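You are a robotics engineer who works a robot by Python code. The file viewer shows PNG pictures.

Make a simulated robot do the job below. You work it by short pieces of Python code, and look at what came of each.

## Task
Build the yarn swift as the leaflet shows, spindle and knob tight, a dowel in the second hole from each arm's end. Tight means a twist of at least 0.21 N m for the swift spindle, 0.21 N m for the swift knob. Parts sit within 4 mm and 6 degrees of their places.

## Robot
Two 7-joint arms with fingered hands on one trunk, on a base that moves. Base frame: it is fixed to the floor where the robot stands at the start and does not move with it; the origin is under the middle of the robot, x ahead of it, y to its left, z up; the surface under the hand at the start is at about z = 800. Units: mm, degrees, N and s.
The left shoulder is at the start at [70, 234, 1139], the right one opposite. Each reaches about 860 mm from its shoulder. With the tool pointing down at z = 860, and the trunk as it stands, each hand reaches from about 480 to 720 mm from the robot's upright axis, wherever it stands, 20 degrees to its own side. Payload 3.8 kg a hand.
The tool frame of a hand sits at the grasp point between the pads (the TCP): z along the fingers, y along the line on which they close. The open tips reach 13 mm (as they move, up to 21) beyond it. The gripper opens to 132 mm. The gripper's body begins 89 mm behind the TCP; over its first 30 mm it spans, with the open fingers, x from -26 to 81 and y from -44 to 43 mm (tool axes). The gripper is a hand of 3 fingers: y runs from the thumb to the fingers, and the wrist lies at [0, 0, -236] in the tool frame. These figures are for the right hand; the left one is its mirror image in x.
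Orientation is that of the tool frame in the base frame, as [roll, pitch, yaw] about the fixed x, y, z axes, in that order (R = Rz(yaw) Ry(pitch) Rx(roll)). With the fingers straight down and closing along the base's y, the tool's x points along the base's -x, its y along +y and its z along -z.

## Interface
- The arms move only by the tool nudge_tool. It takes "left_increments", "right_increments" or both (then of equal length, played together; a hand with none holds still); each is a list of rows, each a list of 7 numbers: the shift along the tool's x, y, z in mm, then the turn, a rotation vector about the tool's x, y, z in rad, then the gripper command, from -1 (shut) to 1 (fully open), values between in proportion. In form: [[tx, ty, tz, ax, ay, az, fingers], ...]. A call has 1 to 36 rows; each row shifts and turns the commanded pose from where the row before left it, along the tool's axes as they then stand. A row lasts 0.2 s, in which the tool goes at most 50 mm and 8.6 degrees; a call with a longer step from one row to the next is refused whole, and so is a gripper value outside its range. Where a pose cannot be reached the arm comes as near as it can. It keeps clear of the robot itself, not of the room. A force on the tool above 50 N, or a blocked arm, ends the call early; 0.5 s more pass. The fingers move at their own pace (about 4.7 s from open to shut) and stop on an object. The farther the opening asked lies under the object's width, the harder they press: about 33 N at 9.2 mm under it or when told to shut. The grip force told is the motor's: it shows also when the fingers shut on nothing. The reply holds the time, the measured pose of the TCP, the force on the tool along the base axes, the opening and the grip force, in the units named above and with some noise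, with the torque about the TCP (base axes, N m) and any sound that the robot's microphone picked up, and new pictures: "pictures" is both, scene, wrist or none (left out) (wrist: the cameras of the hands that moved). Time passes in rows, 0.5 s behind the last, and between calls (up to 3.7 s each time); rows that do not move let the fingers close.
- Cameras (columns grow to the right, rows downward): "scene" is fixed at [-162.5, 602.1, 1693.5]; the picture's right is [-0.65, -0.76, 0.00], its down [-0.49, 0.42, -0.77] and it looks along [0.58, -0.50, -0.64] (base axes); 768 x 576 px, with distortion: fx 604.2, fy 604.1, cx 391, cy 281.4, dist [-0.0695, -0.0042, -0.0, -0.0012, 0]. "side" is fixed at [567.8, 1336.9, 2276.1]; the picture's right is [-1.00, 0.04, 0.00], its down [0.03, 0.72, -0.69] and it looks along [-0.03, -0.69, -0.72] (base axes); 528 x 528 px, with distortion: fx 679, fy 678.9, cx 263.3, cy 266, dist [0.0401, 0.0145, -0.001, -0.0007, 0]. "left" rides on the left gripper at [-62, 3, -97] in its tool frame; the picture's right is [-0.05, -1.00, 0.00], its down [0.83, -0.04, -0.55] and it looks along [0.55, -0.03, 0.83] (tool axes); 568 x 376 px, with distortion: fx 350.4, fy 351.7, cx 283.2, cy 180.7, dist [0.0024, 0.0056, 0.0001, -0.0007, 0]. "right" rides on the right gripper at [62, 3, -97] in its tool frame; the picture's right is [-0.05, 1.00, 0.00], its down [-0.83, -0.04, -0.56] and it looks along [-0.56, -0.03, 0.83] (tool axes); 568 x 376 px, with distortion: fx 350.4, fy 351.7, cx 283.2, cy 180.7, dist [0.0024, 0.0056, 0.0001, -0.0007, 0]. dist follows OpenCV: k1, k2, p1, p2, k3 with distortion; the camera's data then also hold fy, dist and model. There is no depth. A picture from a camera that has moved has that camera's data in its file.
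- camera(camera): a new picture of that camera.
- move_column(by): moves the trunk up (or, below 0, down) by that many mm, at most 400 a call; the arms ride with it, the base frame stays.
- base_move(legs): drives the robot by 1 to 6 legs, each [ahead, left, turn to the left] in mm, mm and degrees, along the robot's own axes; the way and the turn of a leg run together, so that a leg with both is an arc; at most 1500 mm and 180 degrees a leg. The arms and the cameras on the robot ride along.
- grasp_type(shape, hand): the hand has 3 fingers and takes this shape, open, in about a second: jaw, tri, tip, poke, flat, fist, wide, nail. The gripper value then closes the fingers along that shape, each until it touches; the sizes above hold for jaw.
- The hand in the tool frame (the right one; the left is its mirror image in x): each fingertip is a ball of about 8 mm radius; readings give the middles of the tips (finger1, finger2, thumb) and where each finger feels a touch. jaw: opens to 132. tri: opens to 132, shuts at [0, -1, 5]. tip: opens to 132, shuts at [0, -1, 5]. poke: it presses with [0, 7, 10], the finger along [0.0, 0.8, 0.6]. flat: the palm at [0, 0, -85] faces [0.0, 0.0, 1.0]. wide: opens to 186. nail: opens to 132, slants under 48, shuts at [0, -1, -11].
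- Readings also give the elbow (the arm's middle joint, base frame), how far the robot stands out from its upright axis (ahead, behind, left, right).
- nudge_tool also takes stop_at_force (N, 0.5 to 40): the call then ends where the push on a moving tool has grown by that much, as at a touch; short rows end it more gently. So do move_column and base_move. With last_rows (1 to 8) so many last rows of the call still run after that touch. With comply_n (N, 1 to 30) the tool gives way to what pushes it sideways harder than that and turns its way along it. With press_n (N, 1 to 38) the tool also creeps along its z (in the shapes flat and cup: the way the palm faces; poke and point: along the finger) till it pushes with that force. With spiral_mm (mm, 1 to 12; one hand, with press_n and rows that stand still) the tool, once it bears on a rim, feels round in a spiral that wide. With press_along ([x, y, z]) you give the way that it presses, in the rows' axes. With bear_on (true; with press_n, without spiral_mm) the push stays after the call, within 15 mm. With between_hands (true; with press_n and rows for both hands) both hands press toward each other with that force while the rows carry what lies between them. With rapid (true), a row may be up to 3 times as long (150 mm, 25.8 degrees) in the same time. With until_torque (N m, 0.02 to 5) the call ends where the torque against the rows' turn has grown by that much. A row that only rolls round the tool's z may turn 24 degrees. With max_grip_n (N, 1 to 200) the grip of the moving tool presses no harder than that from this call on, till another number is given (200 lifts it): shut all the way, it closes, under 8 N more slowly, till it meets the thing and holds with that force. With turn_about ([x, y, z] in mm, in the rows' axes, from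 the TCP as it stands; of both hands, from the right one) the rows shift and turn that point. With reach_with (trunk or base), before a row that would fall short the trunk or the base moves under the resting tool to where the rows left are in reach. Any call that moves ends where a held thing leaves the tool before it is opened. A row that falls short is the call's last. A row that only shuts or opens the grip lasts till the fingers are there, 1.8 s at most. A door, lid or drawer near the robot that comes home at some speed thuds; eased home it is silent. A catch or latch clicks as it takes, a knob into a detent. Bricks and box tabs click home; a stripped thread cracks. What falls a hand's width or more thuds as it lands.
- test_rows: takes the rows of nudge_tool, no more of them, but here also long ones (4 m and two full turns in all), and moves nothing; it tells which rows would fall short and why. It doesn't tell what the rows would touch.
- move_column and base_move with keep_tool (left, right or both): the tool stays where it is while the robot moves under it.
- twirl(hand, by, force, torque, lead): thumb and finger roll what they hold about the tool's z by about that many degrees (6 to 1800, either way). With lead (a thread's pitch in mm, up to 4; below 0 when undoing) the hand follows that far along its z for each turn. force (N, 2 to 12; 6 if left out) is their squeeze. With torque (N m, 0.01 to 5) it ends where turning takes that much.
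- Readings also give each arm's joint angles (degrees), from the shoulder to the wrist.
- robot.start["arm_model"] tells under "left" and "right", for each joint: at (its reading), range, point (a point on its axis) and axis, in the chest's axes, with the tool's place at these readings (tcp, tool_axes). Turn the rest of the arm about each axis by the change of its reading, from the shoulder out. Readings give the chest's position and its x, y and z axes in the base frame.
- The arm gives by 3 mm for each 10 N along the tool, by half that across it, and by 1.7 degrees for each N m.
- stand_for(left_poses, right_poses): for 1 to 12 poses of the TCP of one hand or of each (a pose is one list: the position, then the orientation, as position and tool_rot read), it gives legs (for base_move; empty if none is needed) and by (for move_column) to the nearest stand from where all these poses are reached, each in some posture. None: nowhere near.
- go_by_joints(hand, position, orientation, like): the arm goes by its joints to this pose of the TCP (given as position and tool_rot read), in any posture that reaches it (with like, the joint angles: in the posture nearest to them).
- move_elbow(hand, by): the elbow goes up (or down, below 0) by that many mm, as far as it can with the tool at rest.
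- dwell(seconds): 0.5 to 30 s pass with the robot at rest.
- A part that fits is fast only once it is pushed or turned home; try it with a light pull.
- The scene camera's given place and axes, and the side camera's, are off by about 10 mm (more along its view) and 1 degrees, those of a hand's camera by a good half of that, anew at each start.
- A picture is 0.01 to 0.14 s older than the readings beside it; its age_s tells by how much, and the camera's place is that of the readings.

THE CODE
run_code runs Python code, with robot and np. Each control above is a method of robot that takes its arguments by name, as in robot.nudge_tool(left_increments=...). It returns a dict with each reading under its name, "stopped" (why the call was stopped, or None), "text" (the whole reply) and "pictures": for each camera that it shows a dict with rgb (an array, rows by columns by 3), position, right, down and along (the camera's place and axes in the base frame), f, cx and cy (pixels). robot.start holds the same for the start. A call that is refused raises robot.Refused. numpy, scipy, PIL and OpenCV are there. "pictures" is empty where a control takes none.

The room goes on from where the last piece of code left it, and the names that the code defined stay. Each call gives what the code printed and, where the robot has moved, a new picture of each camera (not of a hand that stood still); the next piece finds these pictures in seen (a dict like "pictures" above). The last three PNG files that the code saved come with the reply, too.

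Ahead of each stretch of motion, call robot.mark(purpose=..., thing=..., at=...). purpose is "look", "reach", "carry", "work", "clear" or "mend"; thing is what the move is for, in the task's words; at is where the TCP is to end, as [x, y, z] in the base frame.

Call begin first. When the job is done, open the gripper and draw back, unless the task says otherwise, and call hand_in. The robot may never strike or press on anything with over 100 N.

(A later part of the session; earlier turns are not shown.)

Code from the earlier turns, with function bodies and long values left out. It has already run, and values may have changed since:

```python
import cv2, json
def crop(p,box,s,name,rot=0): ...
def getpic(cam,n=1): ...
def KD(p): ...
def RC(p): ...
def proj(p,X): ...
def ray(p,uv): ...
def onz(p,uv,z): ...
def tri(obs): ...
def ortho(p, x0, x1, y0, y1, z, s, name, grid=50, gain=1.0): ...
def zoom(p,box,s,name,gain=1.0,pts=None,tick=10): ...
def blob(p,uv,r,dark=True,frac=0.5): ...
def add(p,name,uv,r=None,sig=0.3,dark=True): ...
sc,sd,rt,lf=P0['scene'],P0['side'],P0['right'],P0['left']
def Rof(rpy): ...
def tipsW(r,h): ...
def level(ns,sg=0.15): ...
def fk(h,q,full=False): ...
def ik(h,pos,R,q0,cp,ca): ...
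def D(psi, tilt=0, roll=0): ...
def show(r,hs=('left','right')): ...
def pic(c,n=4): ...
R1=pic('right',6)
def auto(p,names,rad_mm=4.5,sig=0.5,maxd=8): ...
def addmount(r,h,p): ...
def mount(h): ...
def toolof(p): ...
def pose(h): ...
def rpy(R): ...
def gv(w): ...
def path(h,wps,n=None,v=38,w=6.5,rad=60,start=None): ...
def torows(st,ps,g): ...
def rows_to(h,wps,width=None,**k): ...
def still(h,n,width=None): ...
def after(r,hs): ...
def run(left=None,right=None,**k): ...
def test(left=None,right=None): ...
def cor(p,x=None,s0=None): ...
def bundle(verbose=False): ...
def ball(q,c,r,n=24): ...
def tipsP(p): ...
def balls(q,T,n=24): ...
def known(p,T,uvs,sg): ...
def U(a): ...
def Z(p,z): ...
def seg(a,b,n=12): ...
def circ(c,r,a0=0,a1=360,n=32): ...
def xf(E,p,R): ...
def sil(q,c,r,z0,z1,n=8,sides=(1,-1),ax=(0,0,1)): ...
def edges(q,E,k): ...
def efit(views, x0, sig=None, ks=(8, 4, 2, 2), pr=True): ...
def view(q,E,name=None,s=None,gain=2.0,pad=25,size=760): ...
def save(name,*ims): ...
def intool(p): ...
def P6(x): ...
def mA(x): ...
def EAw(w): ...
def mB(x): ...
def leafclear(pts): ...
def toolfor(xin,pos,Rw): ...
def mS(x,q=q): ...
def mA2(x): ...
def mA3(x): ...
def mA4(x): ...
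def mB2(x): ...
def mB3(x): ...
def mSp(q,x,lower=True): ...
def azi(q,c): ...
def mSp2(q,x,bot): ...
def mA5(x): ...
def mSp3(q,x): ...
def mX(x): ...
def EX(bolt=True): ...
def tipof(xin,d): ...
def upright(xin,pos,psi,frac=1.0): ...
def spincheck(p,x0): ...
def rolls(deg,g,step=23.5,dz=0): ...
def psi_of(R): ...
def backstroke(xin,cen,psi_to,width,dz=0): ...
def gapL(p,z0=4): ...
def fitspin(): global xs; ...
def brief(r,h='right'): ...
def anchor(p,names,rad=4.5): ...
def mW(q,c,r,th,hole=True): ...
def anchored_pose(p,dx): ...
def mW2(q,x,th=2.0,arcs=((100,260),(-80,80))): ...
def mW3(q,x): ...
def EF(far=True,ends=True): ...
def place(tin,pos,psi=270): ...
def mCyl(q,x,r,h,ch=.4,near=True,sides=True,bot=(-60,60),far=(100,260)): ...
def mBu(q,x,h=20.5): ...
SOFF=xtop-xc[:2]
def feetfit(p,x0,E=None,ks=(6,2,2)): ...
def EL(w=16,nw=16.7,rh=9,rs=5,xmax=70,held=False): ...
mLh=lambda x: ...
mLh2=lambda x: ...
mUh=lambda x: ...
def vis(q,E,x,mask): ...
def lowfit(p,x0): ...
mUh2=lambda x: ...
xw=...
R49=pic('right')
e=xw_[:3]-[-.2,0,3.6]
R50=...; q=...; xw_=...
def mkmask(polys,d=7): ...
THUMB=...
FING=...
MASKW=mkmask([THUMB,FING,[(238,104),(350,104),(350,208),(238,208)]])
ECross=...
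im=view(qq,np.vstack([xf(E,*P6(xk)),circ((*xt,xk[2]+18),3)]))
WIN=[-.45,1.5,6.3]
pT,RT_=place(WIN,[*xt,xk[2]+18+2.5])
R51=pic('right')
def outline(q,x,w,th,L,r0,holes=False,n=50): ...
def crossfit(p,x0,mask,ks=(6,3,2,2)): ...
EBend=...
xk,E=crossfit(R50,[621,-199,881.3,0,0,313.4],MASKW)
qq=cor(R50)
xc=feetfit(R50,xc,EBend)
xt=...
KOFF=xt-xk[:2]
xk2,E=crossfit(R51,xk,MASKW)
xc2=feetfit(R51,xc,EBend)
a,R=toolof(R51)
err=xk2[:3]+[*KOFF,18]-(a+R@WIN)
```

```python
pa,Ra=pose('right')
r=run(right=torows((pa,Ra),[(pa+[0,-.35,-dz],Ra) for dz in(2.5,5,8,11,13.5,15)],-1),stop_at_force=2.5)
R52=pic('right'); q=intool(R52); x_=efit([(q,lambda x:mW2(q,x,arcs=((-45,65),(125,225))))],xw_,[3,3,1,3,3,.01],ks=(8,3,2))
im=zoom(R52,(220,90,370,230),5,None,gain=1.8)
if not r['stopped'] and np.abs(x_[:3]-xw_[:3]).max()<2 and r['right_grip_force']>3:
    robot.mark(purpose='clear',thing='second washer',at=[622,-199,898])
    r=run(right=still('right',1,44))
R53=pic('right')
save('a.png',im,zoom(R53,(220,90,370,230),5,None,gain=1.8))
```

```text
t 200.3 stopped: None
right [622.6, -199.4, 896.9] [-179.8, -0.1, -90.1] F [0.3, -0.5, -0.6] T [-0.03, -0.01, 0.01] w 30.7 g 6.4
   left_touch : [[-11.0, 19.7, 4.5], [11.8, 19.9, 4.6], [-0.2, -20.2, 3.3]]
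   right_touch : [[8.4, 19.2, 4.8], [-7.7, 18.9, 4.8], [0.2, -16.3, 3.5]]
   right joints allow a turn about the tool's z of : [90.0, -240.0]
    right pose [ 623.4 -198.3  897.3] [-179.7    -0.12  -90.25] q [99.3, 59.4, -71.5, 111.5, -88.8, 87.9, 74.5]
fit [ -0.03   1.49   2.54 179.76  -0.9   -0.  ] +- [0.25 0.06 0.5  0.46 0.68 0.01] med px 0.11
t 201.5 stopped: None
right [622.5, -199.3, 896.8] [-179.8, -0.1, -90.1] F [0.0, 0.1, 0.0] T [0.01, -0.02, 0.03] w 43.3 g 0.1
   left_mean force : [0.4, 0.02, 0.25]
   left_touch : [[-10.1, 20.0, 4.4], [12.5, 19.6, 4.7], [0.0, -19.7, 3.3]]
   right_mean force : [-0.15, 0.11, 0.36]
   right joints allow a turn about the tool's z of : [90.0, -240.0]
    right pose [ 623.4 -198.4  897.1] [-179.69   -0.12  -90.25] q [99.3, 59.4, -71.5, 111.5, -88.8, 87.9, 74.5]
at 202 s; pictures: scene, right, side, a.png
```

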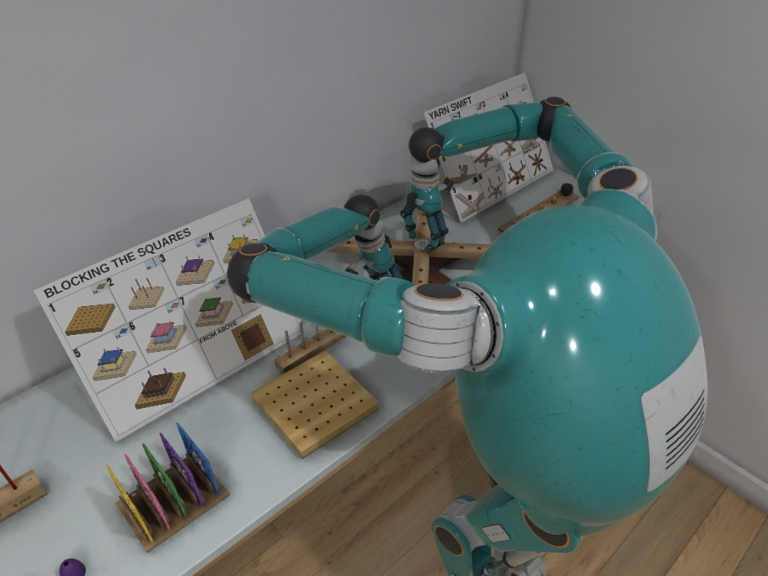

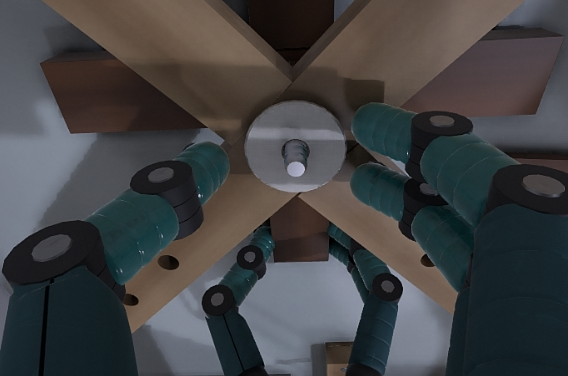

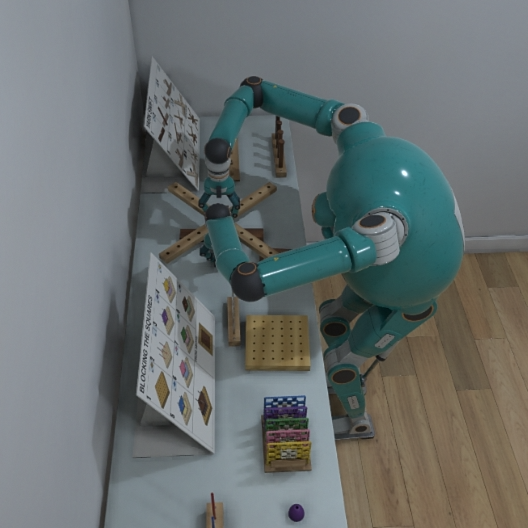

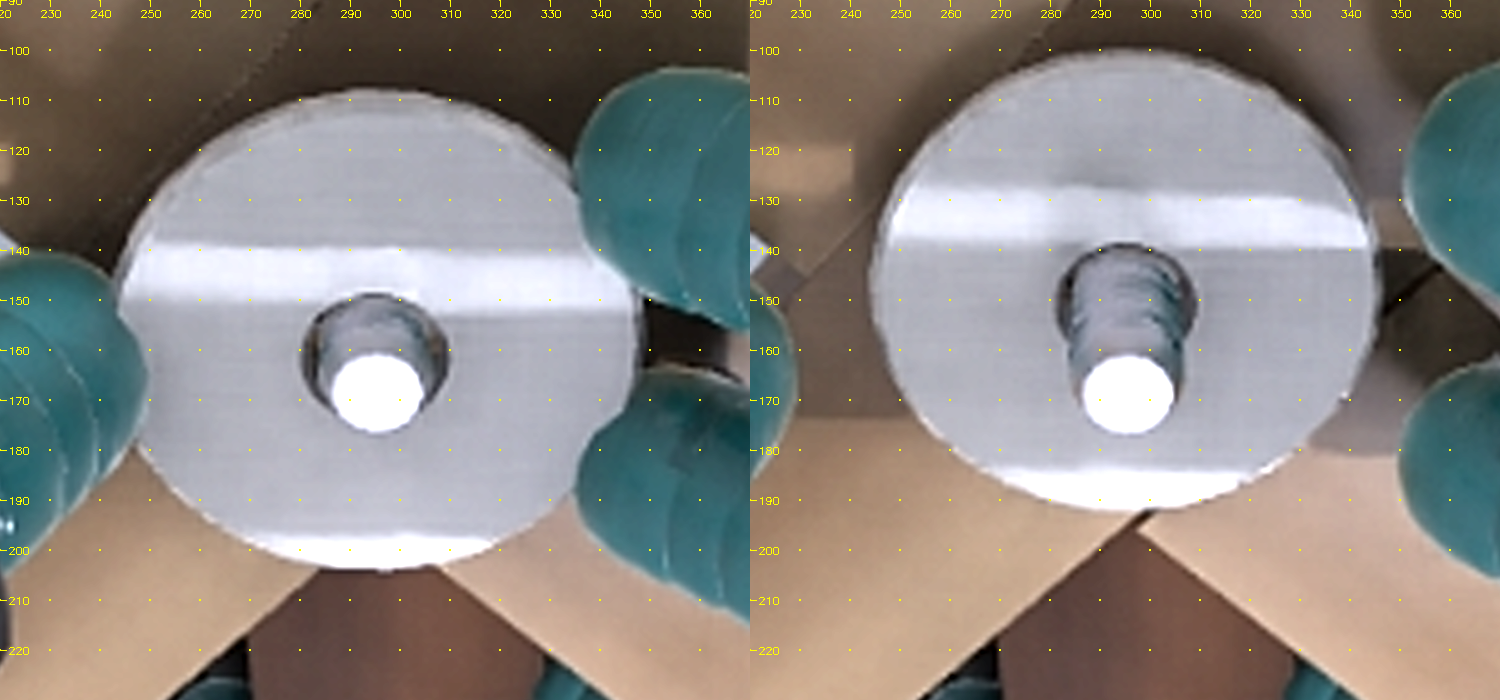

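```python
KN=np.array([590.6,-743.8,838])
pa,Ra=pose('right')
rr=rows_to('right',[(Z(pa,935),D(270)),(Z(KN+[2,50,0],918),None),(Z(KN+[1,0,0],880),None)],rad=25,width=48)
if test(right=rr+[[0,0,45,0,0,0,0]]):
    robot.mark(purpose='reach',thing='swift knob',at=Z(KN,835).tolist())
    r=run(right=rr)
    R54=pic('right')
    qs=[cor(R54),cor(R1),cor(rt),cor(sc)]
    xn=efit([(q,(lambda x,q=q,i=i:mCyl(q,[*(x[:3]+x[5+3*i:8+3*i]),0,0,0],x[3],x[4],ch=1,near=False))) for i,q in enumerate(qs)],[*KN,17,19]+[0]*12,[3,3,3,2,3]+[1]*3+[.3]*9,ks=(7,3,2,2))
    save('a.png',view(qs[0],mCyl(qs[0],[*(xn[:3]+xn[5:8]),0,0,0],xn[3],xn[4],ch=1,near=False),gain=3),view(qs[3],mCyl(qs[3],[*(xn[:3]+xn[14:17]),0,0,0],xn[3],xn[4],ch=1,near=False),gain=3,pad=6))
```

```text
every row is in reach
right fingertips at the last pose, as now bent (base frame): [[562.0, -757.0, 830.0], [562.0, -733.0, 830.0], [623.0, -745.0, 831.0]]
t 206.4 stopped: None
right [591.9, -743.9, 880.0] [179.7, -0.2, -89.7] F [-0.1, -0.6, -0.4] T [0.01, 0.0, -0.01] w 47.2 g 0.0
   left_touch : [[-10.4, 20.4, 3.1], [12.0, 19.9, 5.9], [-0.4, -20.1, 3.6]]
   right joints allow a turn about the tool's z of : [190.0, -150.0]
    right pose [ 592.1 -745.1  880.5] [179.63  -0.13 -89.74] q [76.5, 99.3, -76.8, 60.7, -68.3, 76.5, -21.7]
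fit [ 590.96 -743.75  837.35   16.81   18.82    0.1     0.25    0.72    0.07   -0.09    0.05   -0.07    0.04   -0.07   -0.01    0.02   -0.05] +- [0.32 0.37 0.54 0.08 0.33 0.32 0.52 0.6  0.23 0.23 0.29 0.24 0.23 0.26 0.25 0.28 0.27] med px 0.24
at 206 s; pictures: scene, right, side, a.png
```

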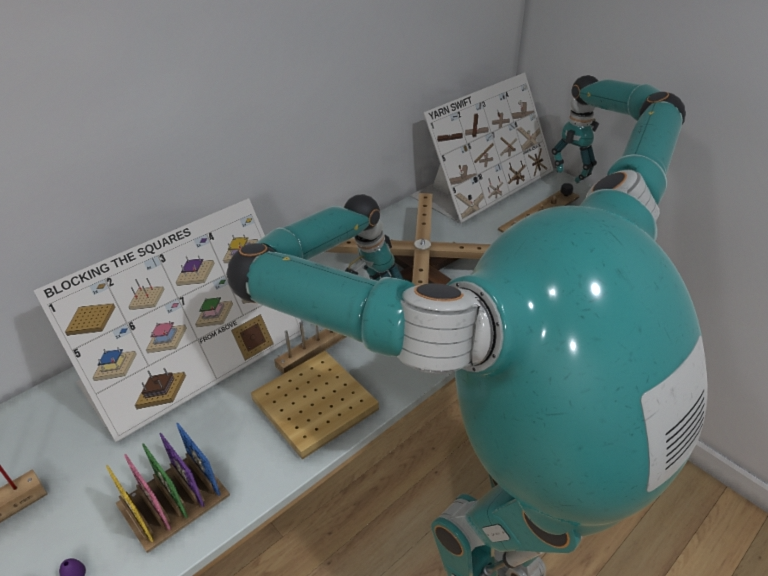

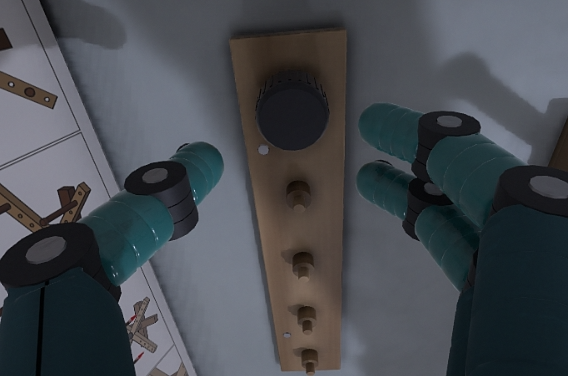

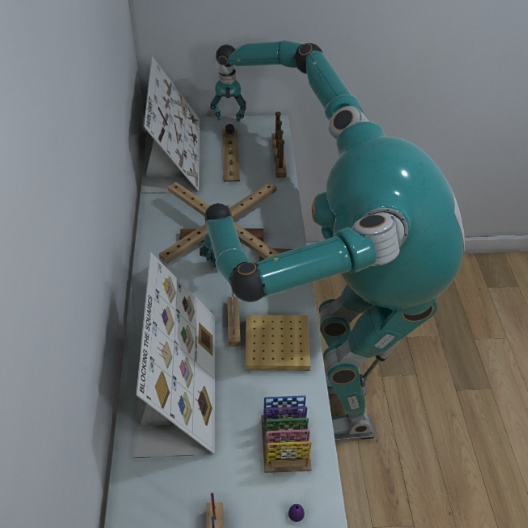

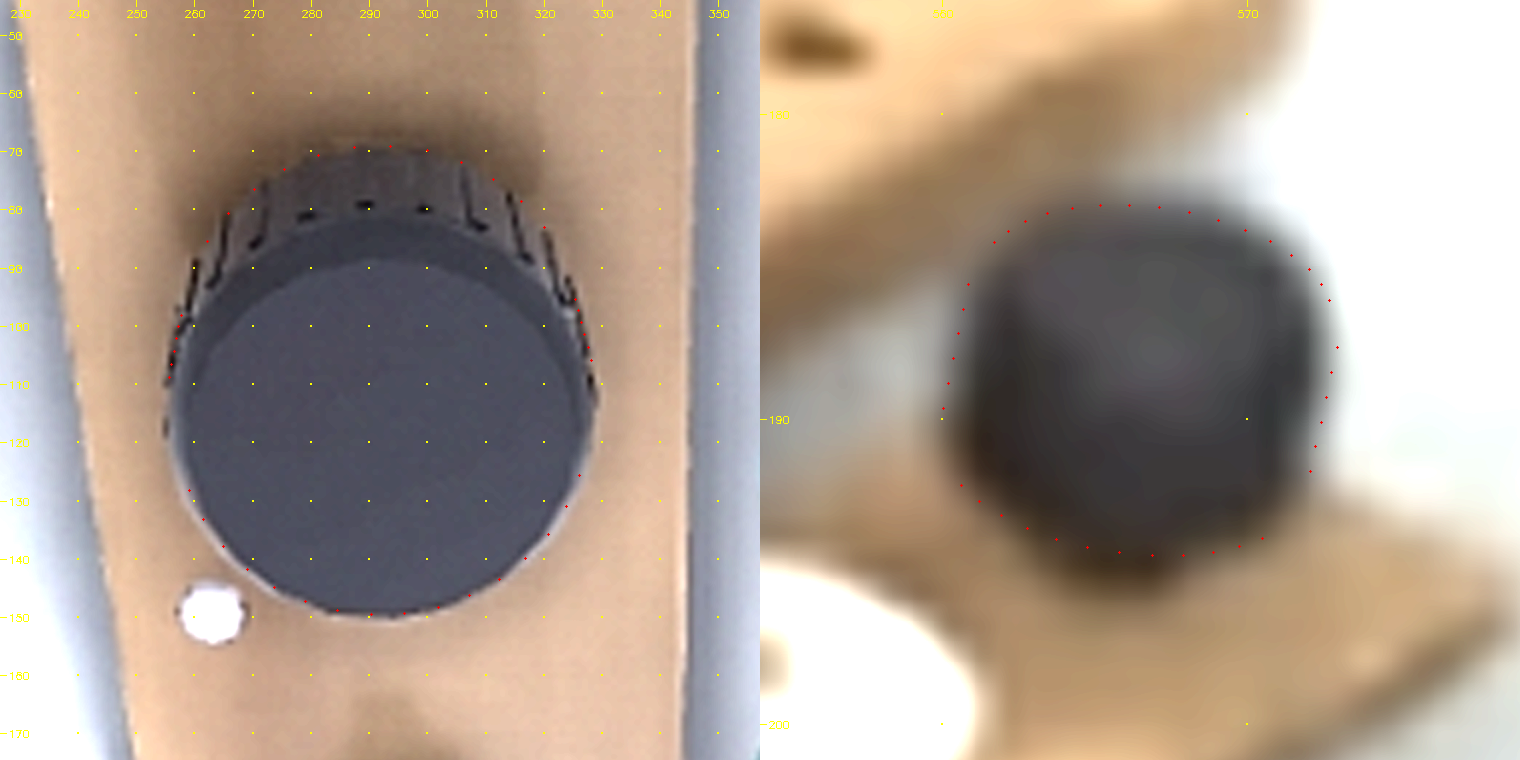

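```python
KN=xn[:3]+xn[5:8]
pT,RT_=place([-.2,.7,-3.2],KN)
r=run(right=rows_to('right',[(pT+[0,0,22],RT_),(pT,None)],n=6,rad=8,width=44))
R55=pic('right'); q=intool(R55)
def mKn(q,x,held=False):
    p,R=P6(x); ql=dict(q); ql['position']=R.T@(q['position']-p); a=azi(ql,(0,0))
    E=[circ((0,0,0),x[6] if len(x)>6 else KR,a+(125 if held else 100),a+(225 if held else 260),16),circ((0,0,0),x[6] if len(x)>6 else KR,a-45,a+55,12),circ((0,0,-(x[7] if len(x)>6 else KH)),16.8,a-(35 if held else 60),a+60,16)]
    if not held: E.append(sil(ql,(0,0,0),16.8,-18,-6,6))
    return xf(np.vstack(E),p,R)
xn_=efit([(q,lambda x:mKn(q,x))],[0,.7,-3.2,180,0,0,15.6,19.5],[3,3,.7,.3,.3,.01,1,2]); KR,KH=xn_[6:8]
im=view(q,mKn(q,xn_),gain=3)
e=xn_[:3]-[-.2,.7,-3.2]; print(e)
if np.abs(e).max()<3:
    r=run(right=[[*(0.8*e),0,0,0,gv(38)]]+still('right',2,0),max_grip_n=12)
    if r['right_grip_force']>5 and r['right_width']>24:
        robot.mark(purpose='carry',thing='swift knob',at=[621,-199,908])
        pa,Ra=pose('right')
        r=run(right=torows((pa,Ra),[(pa+[0,0,dz],Ra) for dz in(3,8,14)],-1)+rows_to('right',[(pa+[0,0,70],None),([598,-560,955],D(270)),([622,-199,972],D(270))],rad=40,start=(pa+[0,0,14],Ra)))
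        R56=pic('right'); q=intool(R56); xn_=efit([(q,lambda x:mKn(q,x,True))],[-.2,.7,-3.4,180,0,0],[.5,3,.7,2,2,.01],ks=(5,2,2))
        save('a.png',im,view(q,mKn(q,xn_,True),gain=3))
```

```text
t 207.9 stopped: None
right [590.3, -744.5, 834.1] [179.9, 0.3, -90.2] F [0.7, -0.6, 0.4] T [-0.01, -0.01, -0.01] w 43.8 g 0.1
   left_touch : [[-11.3, 19.8, 4.0], [11.7, 20.3, 5.9], [0.3, -20.0, 2.3]]
   right joints allow a turn about the tool's z of : [190.0, -150.0]
    right pose [ 591.6 -742.5  833.4] [179.85   0.27 -90.2 ] q [71.5, 96.6, -77.7, 60.2, -65.9, 70.2, -21.9]
fit [  0.3    0.35  -5.66 179.98   0.2    0.    14.61  19.75] +- [0.19 0.05 0.3  0.21 0.27 0.01 0.07 0.32] med px 0.22
[ 0.50046184 -0.35474348 -2.45677009]
t 209.6 stopped: None
right [591.5, -744.3, 836.9] [179.9, 0.3, -90.2] F [-0.4, -0.6, -0.4] T [0.0, 0.01, 0.01] w 25.0 g 8.3
   left_mean force : [0.16, -0.24, 0.12]
   left_touch : [[-10.7, 19.8, 4.0], [11.9, 20.0, 4.7], [0.3, -19.7, 2.9]]
   right_mean force : [0.14, -0.13, -0.09]
   right_touch : [[7.7, 14.8, 3.8], [-7.6, 14.9, 4.5], [-0.4, -14.7, 1.9]]
   right joints allow a turn about the tool's z of : [190.0, -150.0]
    right pose [ 591.6 -742.7  837.2] [179.88   0.33 -90.21] q [71.7, 96.8, -77.6, 60.1, -66.1, 70.5, -21.9]
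t 215.0 stopped: None
right [622.1, -198.8, 968.0] [-179.9, -0.3, -90.4] F [0.2, 0.5, 0.1] T [-0.03, 0.01, 0.02] w 25.5 g 11.8
   left_touch : [[-11.0, 19.7, 4.0], [12.2, 20.0, 5.0], [-0.4, -20.0, 2.4]]
   right_touch : [[8.0, 14.8, 4.6], [-7.8, 14.8, 3.8], [0.1, -15.0, 2.3]]
   right joints allow a turn about the tool's z of : [100.0, -240.0]
    right pose [ 621.8 -198.9  969.6] [179.95  -0.25 -90.26] q [106.2, 60.9, -67.5, 110.2, -80.8, 94.4, 74.1]
fit [ -0.52   0.8   -4.83 181.73  -0.5    0.  ] +- [0.09 0.07 0.16 0.34 0.19 0.01] med px 0.14
at 215 s; pictures: scene, right, side, a.png
```

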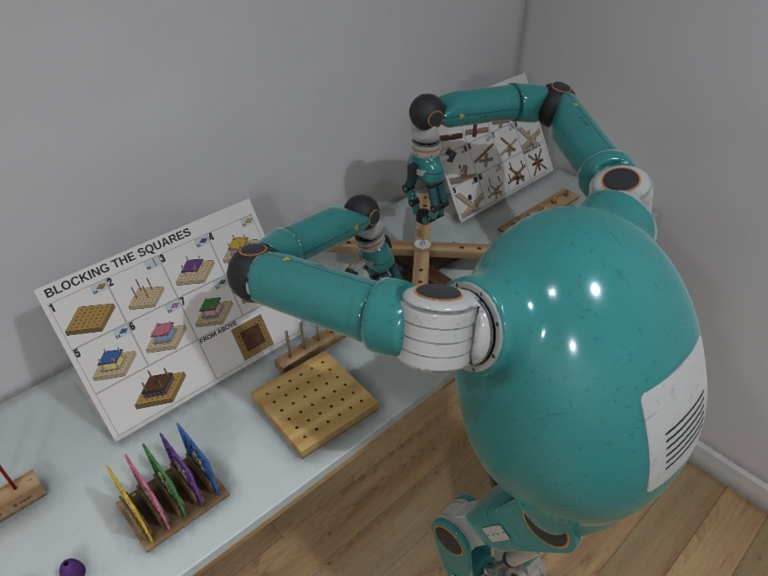

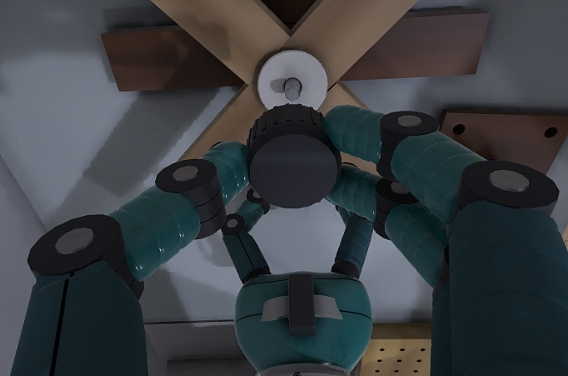

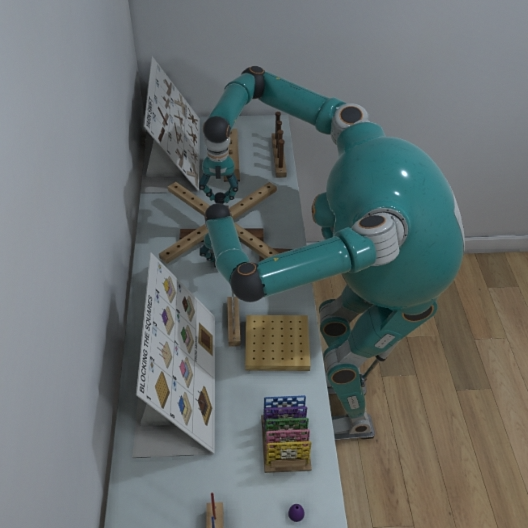

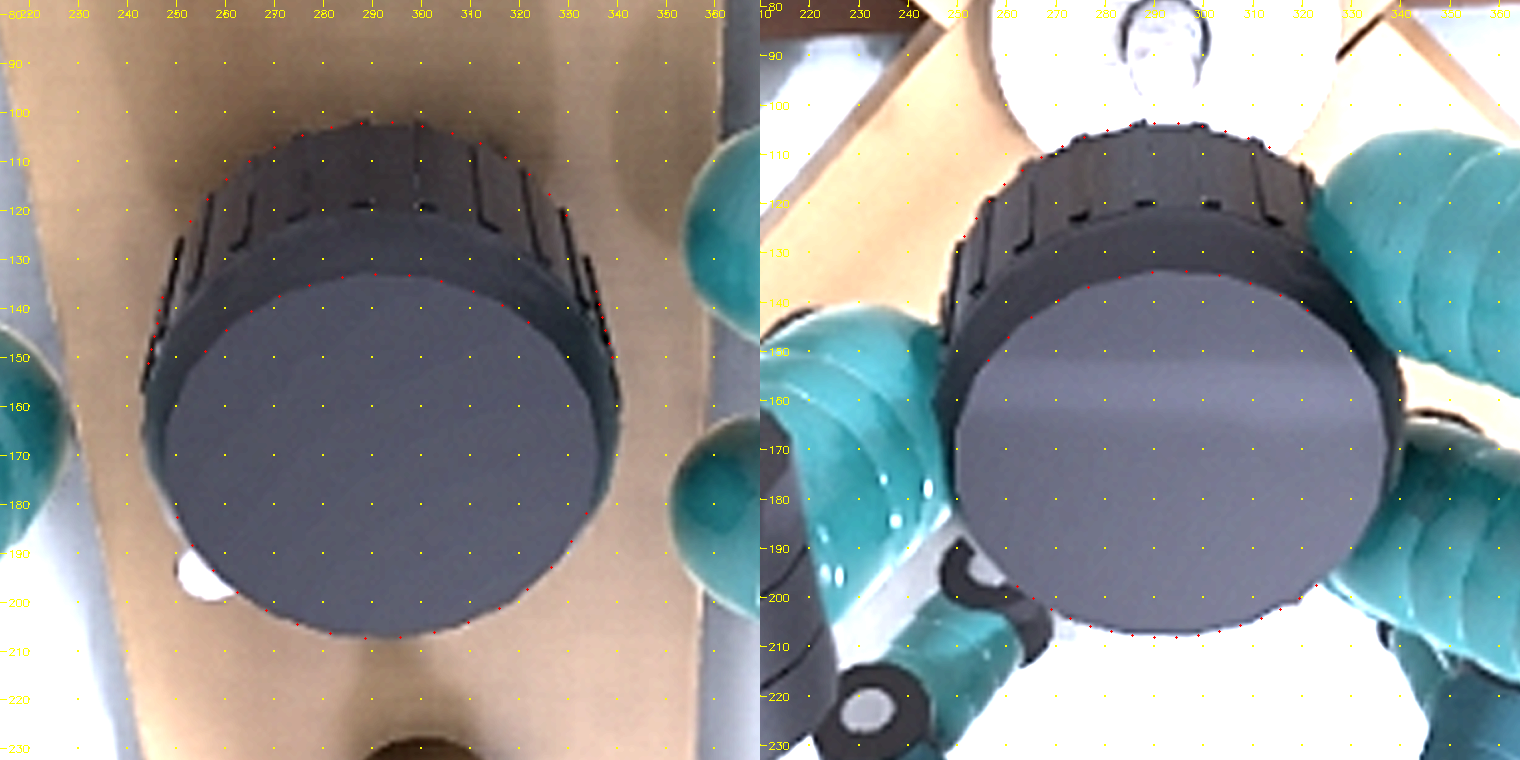

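```python
MASKK=mkmask([THUMB,FING,[(238,98),(350,98),(350,212),(238,212)]])
xk,E=crossfit(R56,xk,MASKK); xc=feetfit(R56,xc,EBend)
s1=xk[:3]+[*KOFF,18]; s2=xc[:3]+[*SOFF,79.5]; print(s1,s2)
KIN=np.array([-.4,.25,16.5,181.7,0,0])
pT,RT_=upright(KIN,(s1+2*s2)/3+[0,0,3.5],270,.5)
r=run(right=rows_to('right',[(pT+[0,0,20],RT_),(pT,None)],n=6,rad=8))
R57=pic('right'); xk2,E=crossfit(R57,xk,MASKK); xc2=feetfit(R57,xc,EBend); a,R=toolof(R57)
e1=xk2[:3]+[*KOFF,18]-(a+R@KIN[:3]); e2=xc2[:3]+[*SOFF,79.5]-(a+R@KIN[:3]); print('stud - knob',e1,e2)
if np.abs(e1-e2)[:2].max()<.8 and np.abs(e1[:2]).max()<2:
    e=(e1+e2)/2*.8; pa,Ra=pose('right')
    r=run(right=torows((pa,Ra),[(pa+[e[0],e[1],-dz],Ra) for dz in(1.5,3,5,7,9,10.5,12,13.5,15)],-1),stop_at_force=2.5)
    R58=pic('right'); xk3,E=crossfit(R58,xk,MASKK); q=intool(R58); x_=efit([(q,lambda x:mKn(q,x,True))],xn_,[1,3,2,3,3,.01],ks=(5,2,2)); a,R=toolof(R58)
    print('knob top rel. arms',a+R@x_[:3]-xk3[:3],R@Rof(x_[3:6])[:,2])
```

```text
fit [ 620.92 -198.72  882.95   -0.14   -0.14  313.36] +- [0.11 0.24 0.63 0.28 0.27 0.06] med px 0.0
fit [ 620.22 -198.48  821.03   -0.01    0.02  268.97] +- [0.19 0.11 0.16 0.15 0.15 0.07] med px 0.13
[ 620.6057996  -198.84425415  900.94916089] [ 620.4431491  -198.7631567   900.52850503]
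t 216.7 stopped: None
right [620.9, -199.3, 921.2] [179.8, 0.1, -90.0] F [0.0, 0.4, -0.8] T [-0.01, -0.01, 0.05] w 25.5 g 12.2
   left_touch : [[-10.7, 19.6, 4.2], [12.5, 19.9, 5.2], [0.9, -19.8, 3.1]]
   right_touch : [[8.1, 14.8, 4.0], [-8.3, 15.6, 3.7], [0.1, -14.7, 1.9]]
   right joints allow a turn about the tool's z of : [100.0, -240.0]
    right pose [ 620.6 -199.7  920.1] [179.7    0.06 -89.89] q [101.2, 60.1, -69.6, 111.4, -85.8, 90.2, 73.9]
fit [ 621.17 -199.13  881.4    -0.35   -0.27  313.32] +- [0.06 0.15 0.27 0.21 0.21 0.09] med px 0.02
fit [ 620.57 -199.04  820.     -0.02    0.02  269.02] +- [0.23 0.1  0.12 0.15 0.15 0.07] med px 0.09
stud - knob [ 0.64088863  0.07662031 -4.1555554 ] [ 0.57552461  0.00465172 -4.05332208]
t 219.1 stopped: stopped in row 9 (right hand): the force on the tool changed by as much as was asked; the commanded pose now lies on the row's line, as far along as the tool got
right [620.6, -199.7, 908.3] [179.5, 0.1, -89.8] F [0.0, -0.6, 1.1] T [-0.02, 0.02, 0.01] w 25.6 g 12.0
   left_touch : [[-10.6, 20.1, 3.8], [12.6, 19.9, 5.2], [-0.3, -19.9, 3.4]]
   right_touch : [[8.0, 14.7, 4.4], [-7.9, 14.7, 4.6], [0.8, -14.6, 1.5]]
   right joints allow a turn about the tool's z of : [100.0, -240.0]
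   stopped in row 9 (right hand) : the force on the tool changed by as much as was asked; the commanded pose now lies on the row's line, as far along as the tool got
    right pose [ 621.1 -200.3  908.8] [179.62   0.01 -89.89] q [100.0, 59.7, -70.2, 111.4, -87.0, 89.4, 73.8]
fit [ 621.25 -199.56  882.26   -0.33   -0.39  313.3 ] +- [0.05 0.13 0.21 0.21 0.21 0.1 ] med px 0.02
fit [ -0.38   0.33  -5.4  179.95   0.04   0.  ] +- [0.1  0.06 0.18 0.36 0.19 0.01] med px 0.13
knob top rel. arms [-0.4313971  -0.37989282 31.94380697] [0.00755359 0.00057896 0.9999713 ]
at 219 s; pictures: scene, right, side
```

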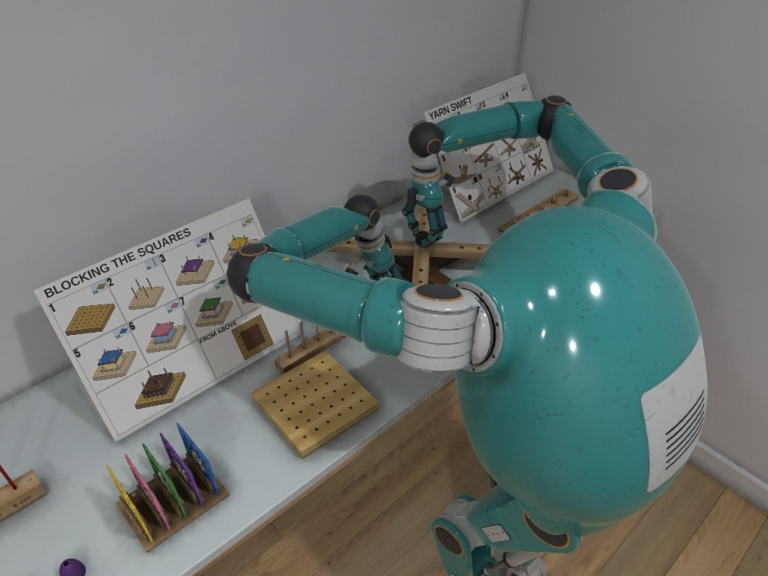

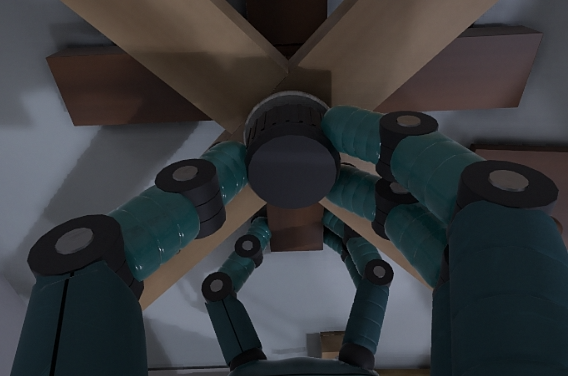

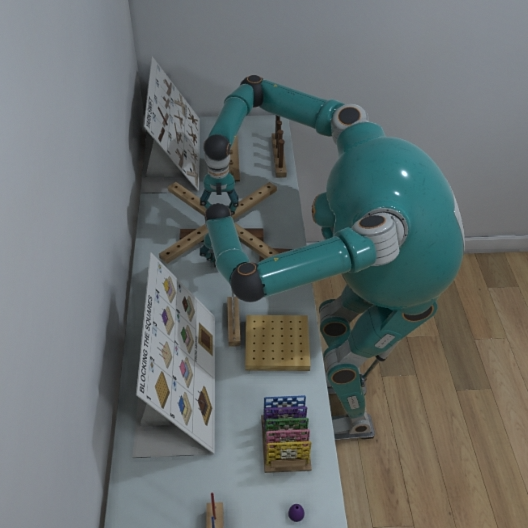

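```python
robot.mark(purpose='work',thing='swift knob',at=[621,-199.5,903])
CENK=[-.35,.6,0]; TAK=[.5,1.1,0]
def fitknob(held):
    global xn_
    p=pic('right',2); q=intool(p); xn_=efit([(q,lambda x:mKn(q,x,held))],[-.3,.6,xn_[2],180,0,0],[3,3,2,.7,.7,.01],ks=(7,3,2,2),pr=False)
    x0=[621.2,-199.4,881.3,0,0,xk3[5]]; qq=cor(p); E=vis(qq,outline(qq,x0,17,18,230,32,True),x0,MASKK); k=efit([(qq,lambda x:xf(E,*P6(x)))],x0,[3,3,1.2,.3,.3,3],ks=(8,3,2,2),pr=False); a,R=toolof(p)
    print('   knob in tool',xn_.round(2),'rel arms',(a+R@xn_[:3]-k[:3]).round(2),'arm yaw',k[5].round(1),'tcp over arms',(a[2]-k[2]).round(1)); xk3[5]=k[5]
xn_=x_
r=brief(robot.nudge_tool(right_increments=[[0,0,.3,float(np.radians(.4)),0,float(np.radians(5)),-1]]+rolls(80,-1,step=20),turn_about=TAK,until_torque=0.2)); fitknob(True)
sh=[0,0]
for i in range(2):
    if r['stopped']: break
    brief(robot.nudge_tool(right_increments=[[0,0,0,0,0,0,gv(37)],[sh[0],sh[1],0,0,0,-np.radians(5),gv(37)]]+rolls(-210,gv(37)),turn_about=TAK)); fitknob(False)
    r=brief(robot.nudge_tool(right_increments=[[.6*(xn_[0]-CENK[0]),.6*(xn_[1]-CENK[1]),.8,0,0,0,gv(33)]]+still('right',1,0)+rolls(215,-1,step=22),turn_about=TAK,until_torque=0.2,max_grip_n=10)); fitknob(True)
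    sh=[.6*(xn_[0]-CENK[0]),.6*(xn_[1]-CENK[1])]
```

```text
t 220.4 None [620.6, -201.2, 907.2] [-180.0, -0.1, -174.8] F [-2.2, 0.7, 0.2] T [0.03, 0.03, 0.03] w 25.6 g 12.0 []
   knob in tool [ -0.49   0.34  -5.13 179.98  -0.24  -0.  ] rel arms [-0.32 -0.22 31.35] arm yaw 312.6 tcp over arms 26.2
t 223.9 None [618.2, -199.2, 907.8] [180.0, -0.1, 40.2] F [-0.2, -0.6, -0.8] T [-0.01, 0.03, -0.03] w 36.7 g 0.0 []
   knob in tool [  0.99   0.36  -5.59 180.32  -0.06  -0.  ] rel arms [-0.16 -0.04 31.79] arm yaw 313.7 tcp over arms 26.2
t 227.8 None [622.2, -199.9, 906.5] [180.0, 0.0, -174.7] F [-1.5, -0.2, -0.2] T [-0.03, 0.04, 0.03] w 25.0 g 10.1 []
   knob in tool [  0.     0.41  -5.79 180.01  -0.05  -0.  ] rel arms [-0.31 -0.25 30.58] arm yaw 313.5 tcp over arms 24.8
t 231.5 None [618.8, -198.4, 906.7] [-179.9, 0.3, 40.2] F [-0.5, -0.2, 0.0] T [0.01, -0.03, -0.03] w 36.6 g 0.0 []
   knob in tool [  0.49   0.03  -5.42 179.99   0.55   0.  ] rel arms [ 0.06  0.05 31.28] arm yaw 313.3 tcp over arms 25.9
t 235.2 None [621.6, -199.9, 904.9] [179.8, 0.0, -175.0] F [1.4, 2.8, 0.2] T [0.01, 0.0, 0.02] w 25.5 g 10.3 []
   knob in tool [  0.19   0.02  -6.22 180.17   0.09   0.  ] rel arms [-0.43 -0.3  30.07] arm yaw 312.4 tcp over arms 23.8
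at 235 s; pictures: scene, right, side
```

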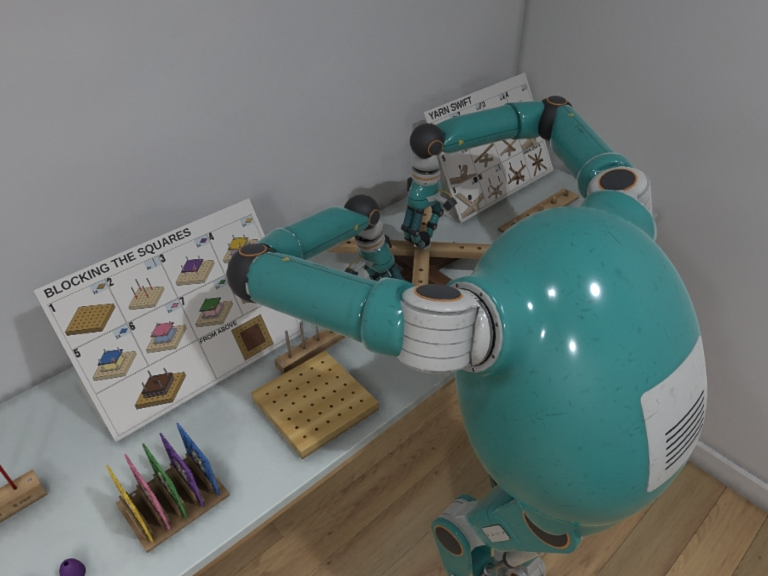

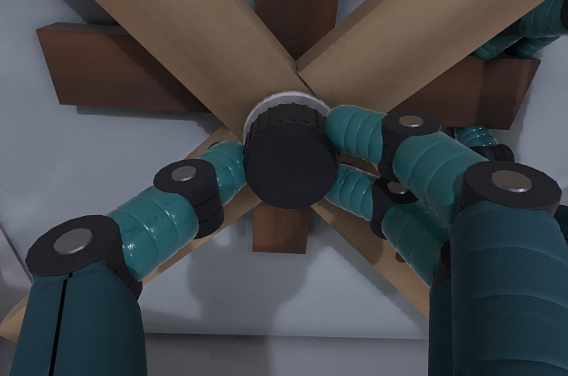

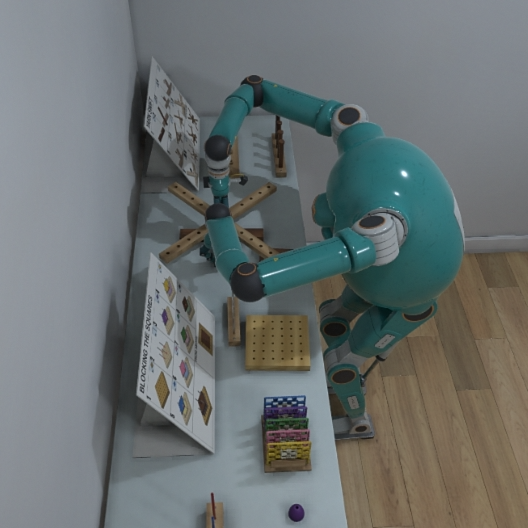

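```python
TAK=[.3,1.0,0]
for i in range(6):
    brief(robot.nudge_tool(right_increments=[[0,0,0,0,0,0,gv(37)],[sh[0],sh[1],0,0,0,-np.radians(5),gv(37)]]+rolls(-210,gv(37)),turn_about=TAK)); fitknob(False)
    r=brief(robot.nudge_tool(right_increments=[[.5*(xn_[0]-CENK[0]-.3),.5*(xn_[1]-CENK[1]),.6,0,0,0,gv(33)]]+still('right',1,0)+rolls(215,-1,step=22 if i<2 else 13),turn_about=TAK,until_torque=0.18,max_grip_n=10)); fitknob(True)
    sh=[.4*(xn_[0]-CENK[0]),.4*(xn_[1]-CENK[1])]
    if r['stopped'] or abs(r['right_torque'][2])>.12 or np.linalg.norm(r['right_wrist_force'])>6: break
```

```text
t 238.4 None [618.9, -199.5, 905.7] [-179.9, 0.1, 40.4] F [0.1, -0.1, 0.0] T [0.0, 0.0, -0.04] w 36.5 g 0.2 []
   knob in tool [  0.05   0.17  -5.99 180.06  -0.18   0.  ] rel arms [-0.12 -0.06 30.05] arm yaw 314.6 tcp over arms 24.1
t 242.0 None [620.8, -200.2, 905.0] [179.9, -0.2, -174.8] F [-0.5, -0.6, -0.1] T [0.02, 0.01, 0.04] w 25.7 g 10.5 []
   knob in tool [  0.36   0.16  -5.52 180.24  -0.46   0.  ] rel arms [-0.38 -0.17 29.13] arm yaw 313.6 tcp over arms 23.6
t 245.3 None [619.5, -200.3, 905.0] [-179.9, 0.1, 40.6] F [-1.3, -0.9, -0.5] T [-0.02, -0.01, 0.02] w 36.9 g 0.1 []
   knob in tool [  1.21   0.3   -5.73 180.14   0.05   0.  ] rel arms [-0.02  0.08 29.66] arm yaw 313.7 tcp over arms 23.9
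t 248.8 None [620.0, -200.3, 903.9] [-179.8, -0.1, -175.0] F [-0.4, -1.4, -0.6] T [-0.01, 0.07, 0.02] w 26.6 g 9.8 []
   knob in tool [ -0.11   0.33  -5.33 179.96  -0.24   0.  ] rel arms [-0.44 -0.16 28.45] arm yaw 312.6 tcp over arms 23.1
t 252.1 None [620.8, -198.9, 904.8] [179.9, 0.2, 40.4] F [0.1, 0.4, 0.6] T [0.01, -0.01, 0.03] w 36.8 g 0.1 []
   knob in tool [  0.46   0.77  -5.83 179.91   0.53  -0.  ] rel arms [ 0.16  0.13 29.23] arm yaw 313.7 tcp over arms 23.4
t 257.1 None [620.8, -199.6, 903.4] [-180.0, -0.1, -175.0] F [-0.3, -1.0, -0.2] T [0.05, 0.01, 0.04] w 25.1 g 9.7 []
   knob in tool [ -0.07   0.68  -5.23 180.08  -0.25  -0.  ] rel arms [-0.38 -0.24 27.64] arm yaw 313.1 tcp over arms 22.4
t 260.6 None [620.7, -199.5, 904.0] [180.0, 0.3, 40.0] F [-0.7, -0.8, 0.6] T [0.0, 0.0, -0.01] w 36.1 g 0.1 []
   knob in tool [ -0.8    0.28  -5.01 179.98   0.01   0.  ] rel arms [-0.17 -0.06 27.76] arm yaw 314.0 tcp over arms 22.7
t 266.1 None [620.8, -200.6, 903.5] [-179.9, -0.1, -175.0] F [-1.5, 0.4, -1.8] T [0.02, 0.07, 0.03] w 24.8 g 10.0 []
   knob in tool [ -0.29   0.4   -5.5  180.13  -0.2    0.  ] rel arms [-0.34 -0.26 26.89] arm yaw 313.4 tcp over arms 21.4
t 270.1 None [619.3, -199.9, 904.1] [-179.8, 0.3, 40.1] F [0.1, -0.7, -0.3] T [0.0, 0.01, 0.02] w 35.4 g 0.1 []
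   knob in tool [  0.95   0.65  -4.39 179.44   0.44  -0.  ] rel arms [ 0.1   0.12 27.58] arm yaw 313.2 tcp over arms 23.2
t 274.7 stopped in row 14 (right hand): the torque grew by the amount asked; the commanded pose is now the measured one [622.5, -200.6, 903.0] [179.7, -0.2, -103.8] F [0.6, 0.2, -0.7] T [0.0, 0.01, 0.06] w 25.9 g 10.1 []
   knob in tool [  1.19   1.13  -9.17 180.55   2.98  -0.  ] rel arms [-1.18 -2.65 30.41] arm yaw 312.2 tcp over arms 21.2
at 275 s; pictures: scene, right, side
```

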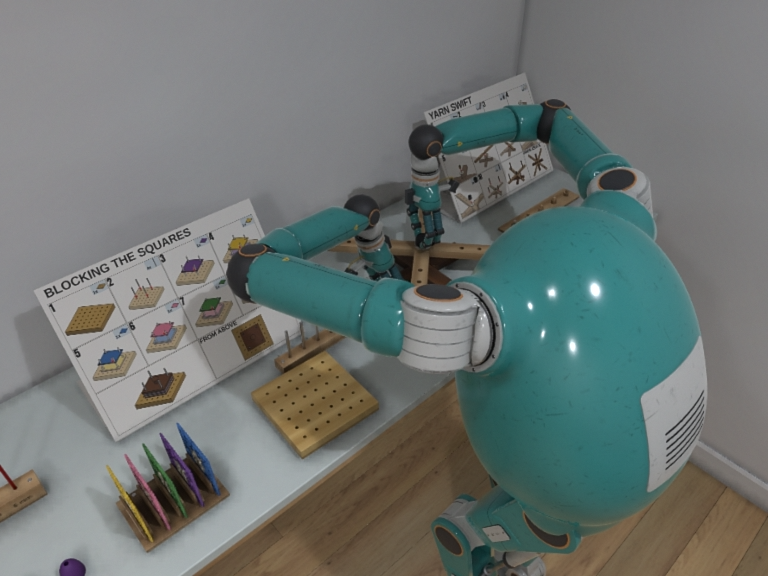

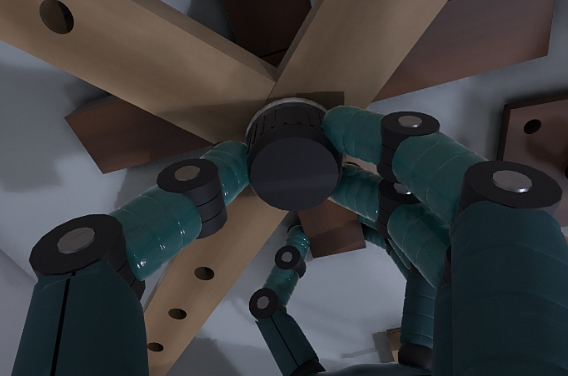

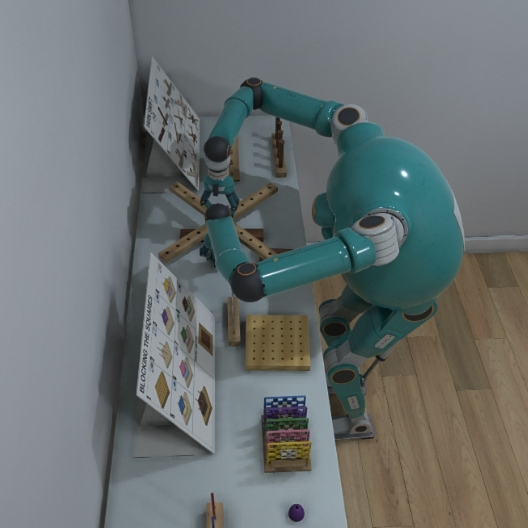

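```python
Rb=pic('right')
r=run(right=still('right',2,0)+rolls(45,-1,step=2),turn_about=CENK,until_torque=0.28,max_grip_n=28)
brief(r,'left')
R59=pic('right')
save('a.png',zoom(Rb,(220,80,370,220),5,None,gain=3.),zoom(R59,(220,80,370,220),5,None,gain=3.))
```

```text
t 280.5 stopped: stopped in row 17 (right hand): the torque grew by the amount asked; the commanded pose is now the measured one
right [621.5, -200.1, 902.4] [179.5, -0.5, -129.0] F [-0.5, -1.4, 0.9] T [0.06, 0.12, 0.26] w 25.5 g 28.0
   left_touch : [[-11.1, 19.5, 4.6], [12.4, 20.8, 4.6], [-0.2, -20.0, 4.2]]
   right_touch : [[9.1, 15.3, 4.8], [-9.2, 15.9, 5.0], [0.2, -14.3, 2.1]]
   right joints allow a turn about the tool's z of : [60.0, -280.0]
   stopped in row 17 (right hand) : the torque grew by the amount asked; the commanded pose is now the measured one
    right pose [ 622.7 -201.3  901.9] [ 179.62   -0.58 -129.02] q [98.2, 59.2, -68.5, 111.3, -88.2, 90.5, 113.0]
t 280.5 stopped in row 17 (right hand): the torque grew by the amount asked; the commanded pose is now the measured one [622.9, -86.5, 817.4] [-180.0, -15.3, -91.0] F [1.4, 0.2, 0.0] T [0.01, 0.0, -0.08] w 35.3 g 33.1 []
at 280 s; pictures: scene, right, side, a.png
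```

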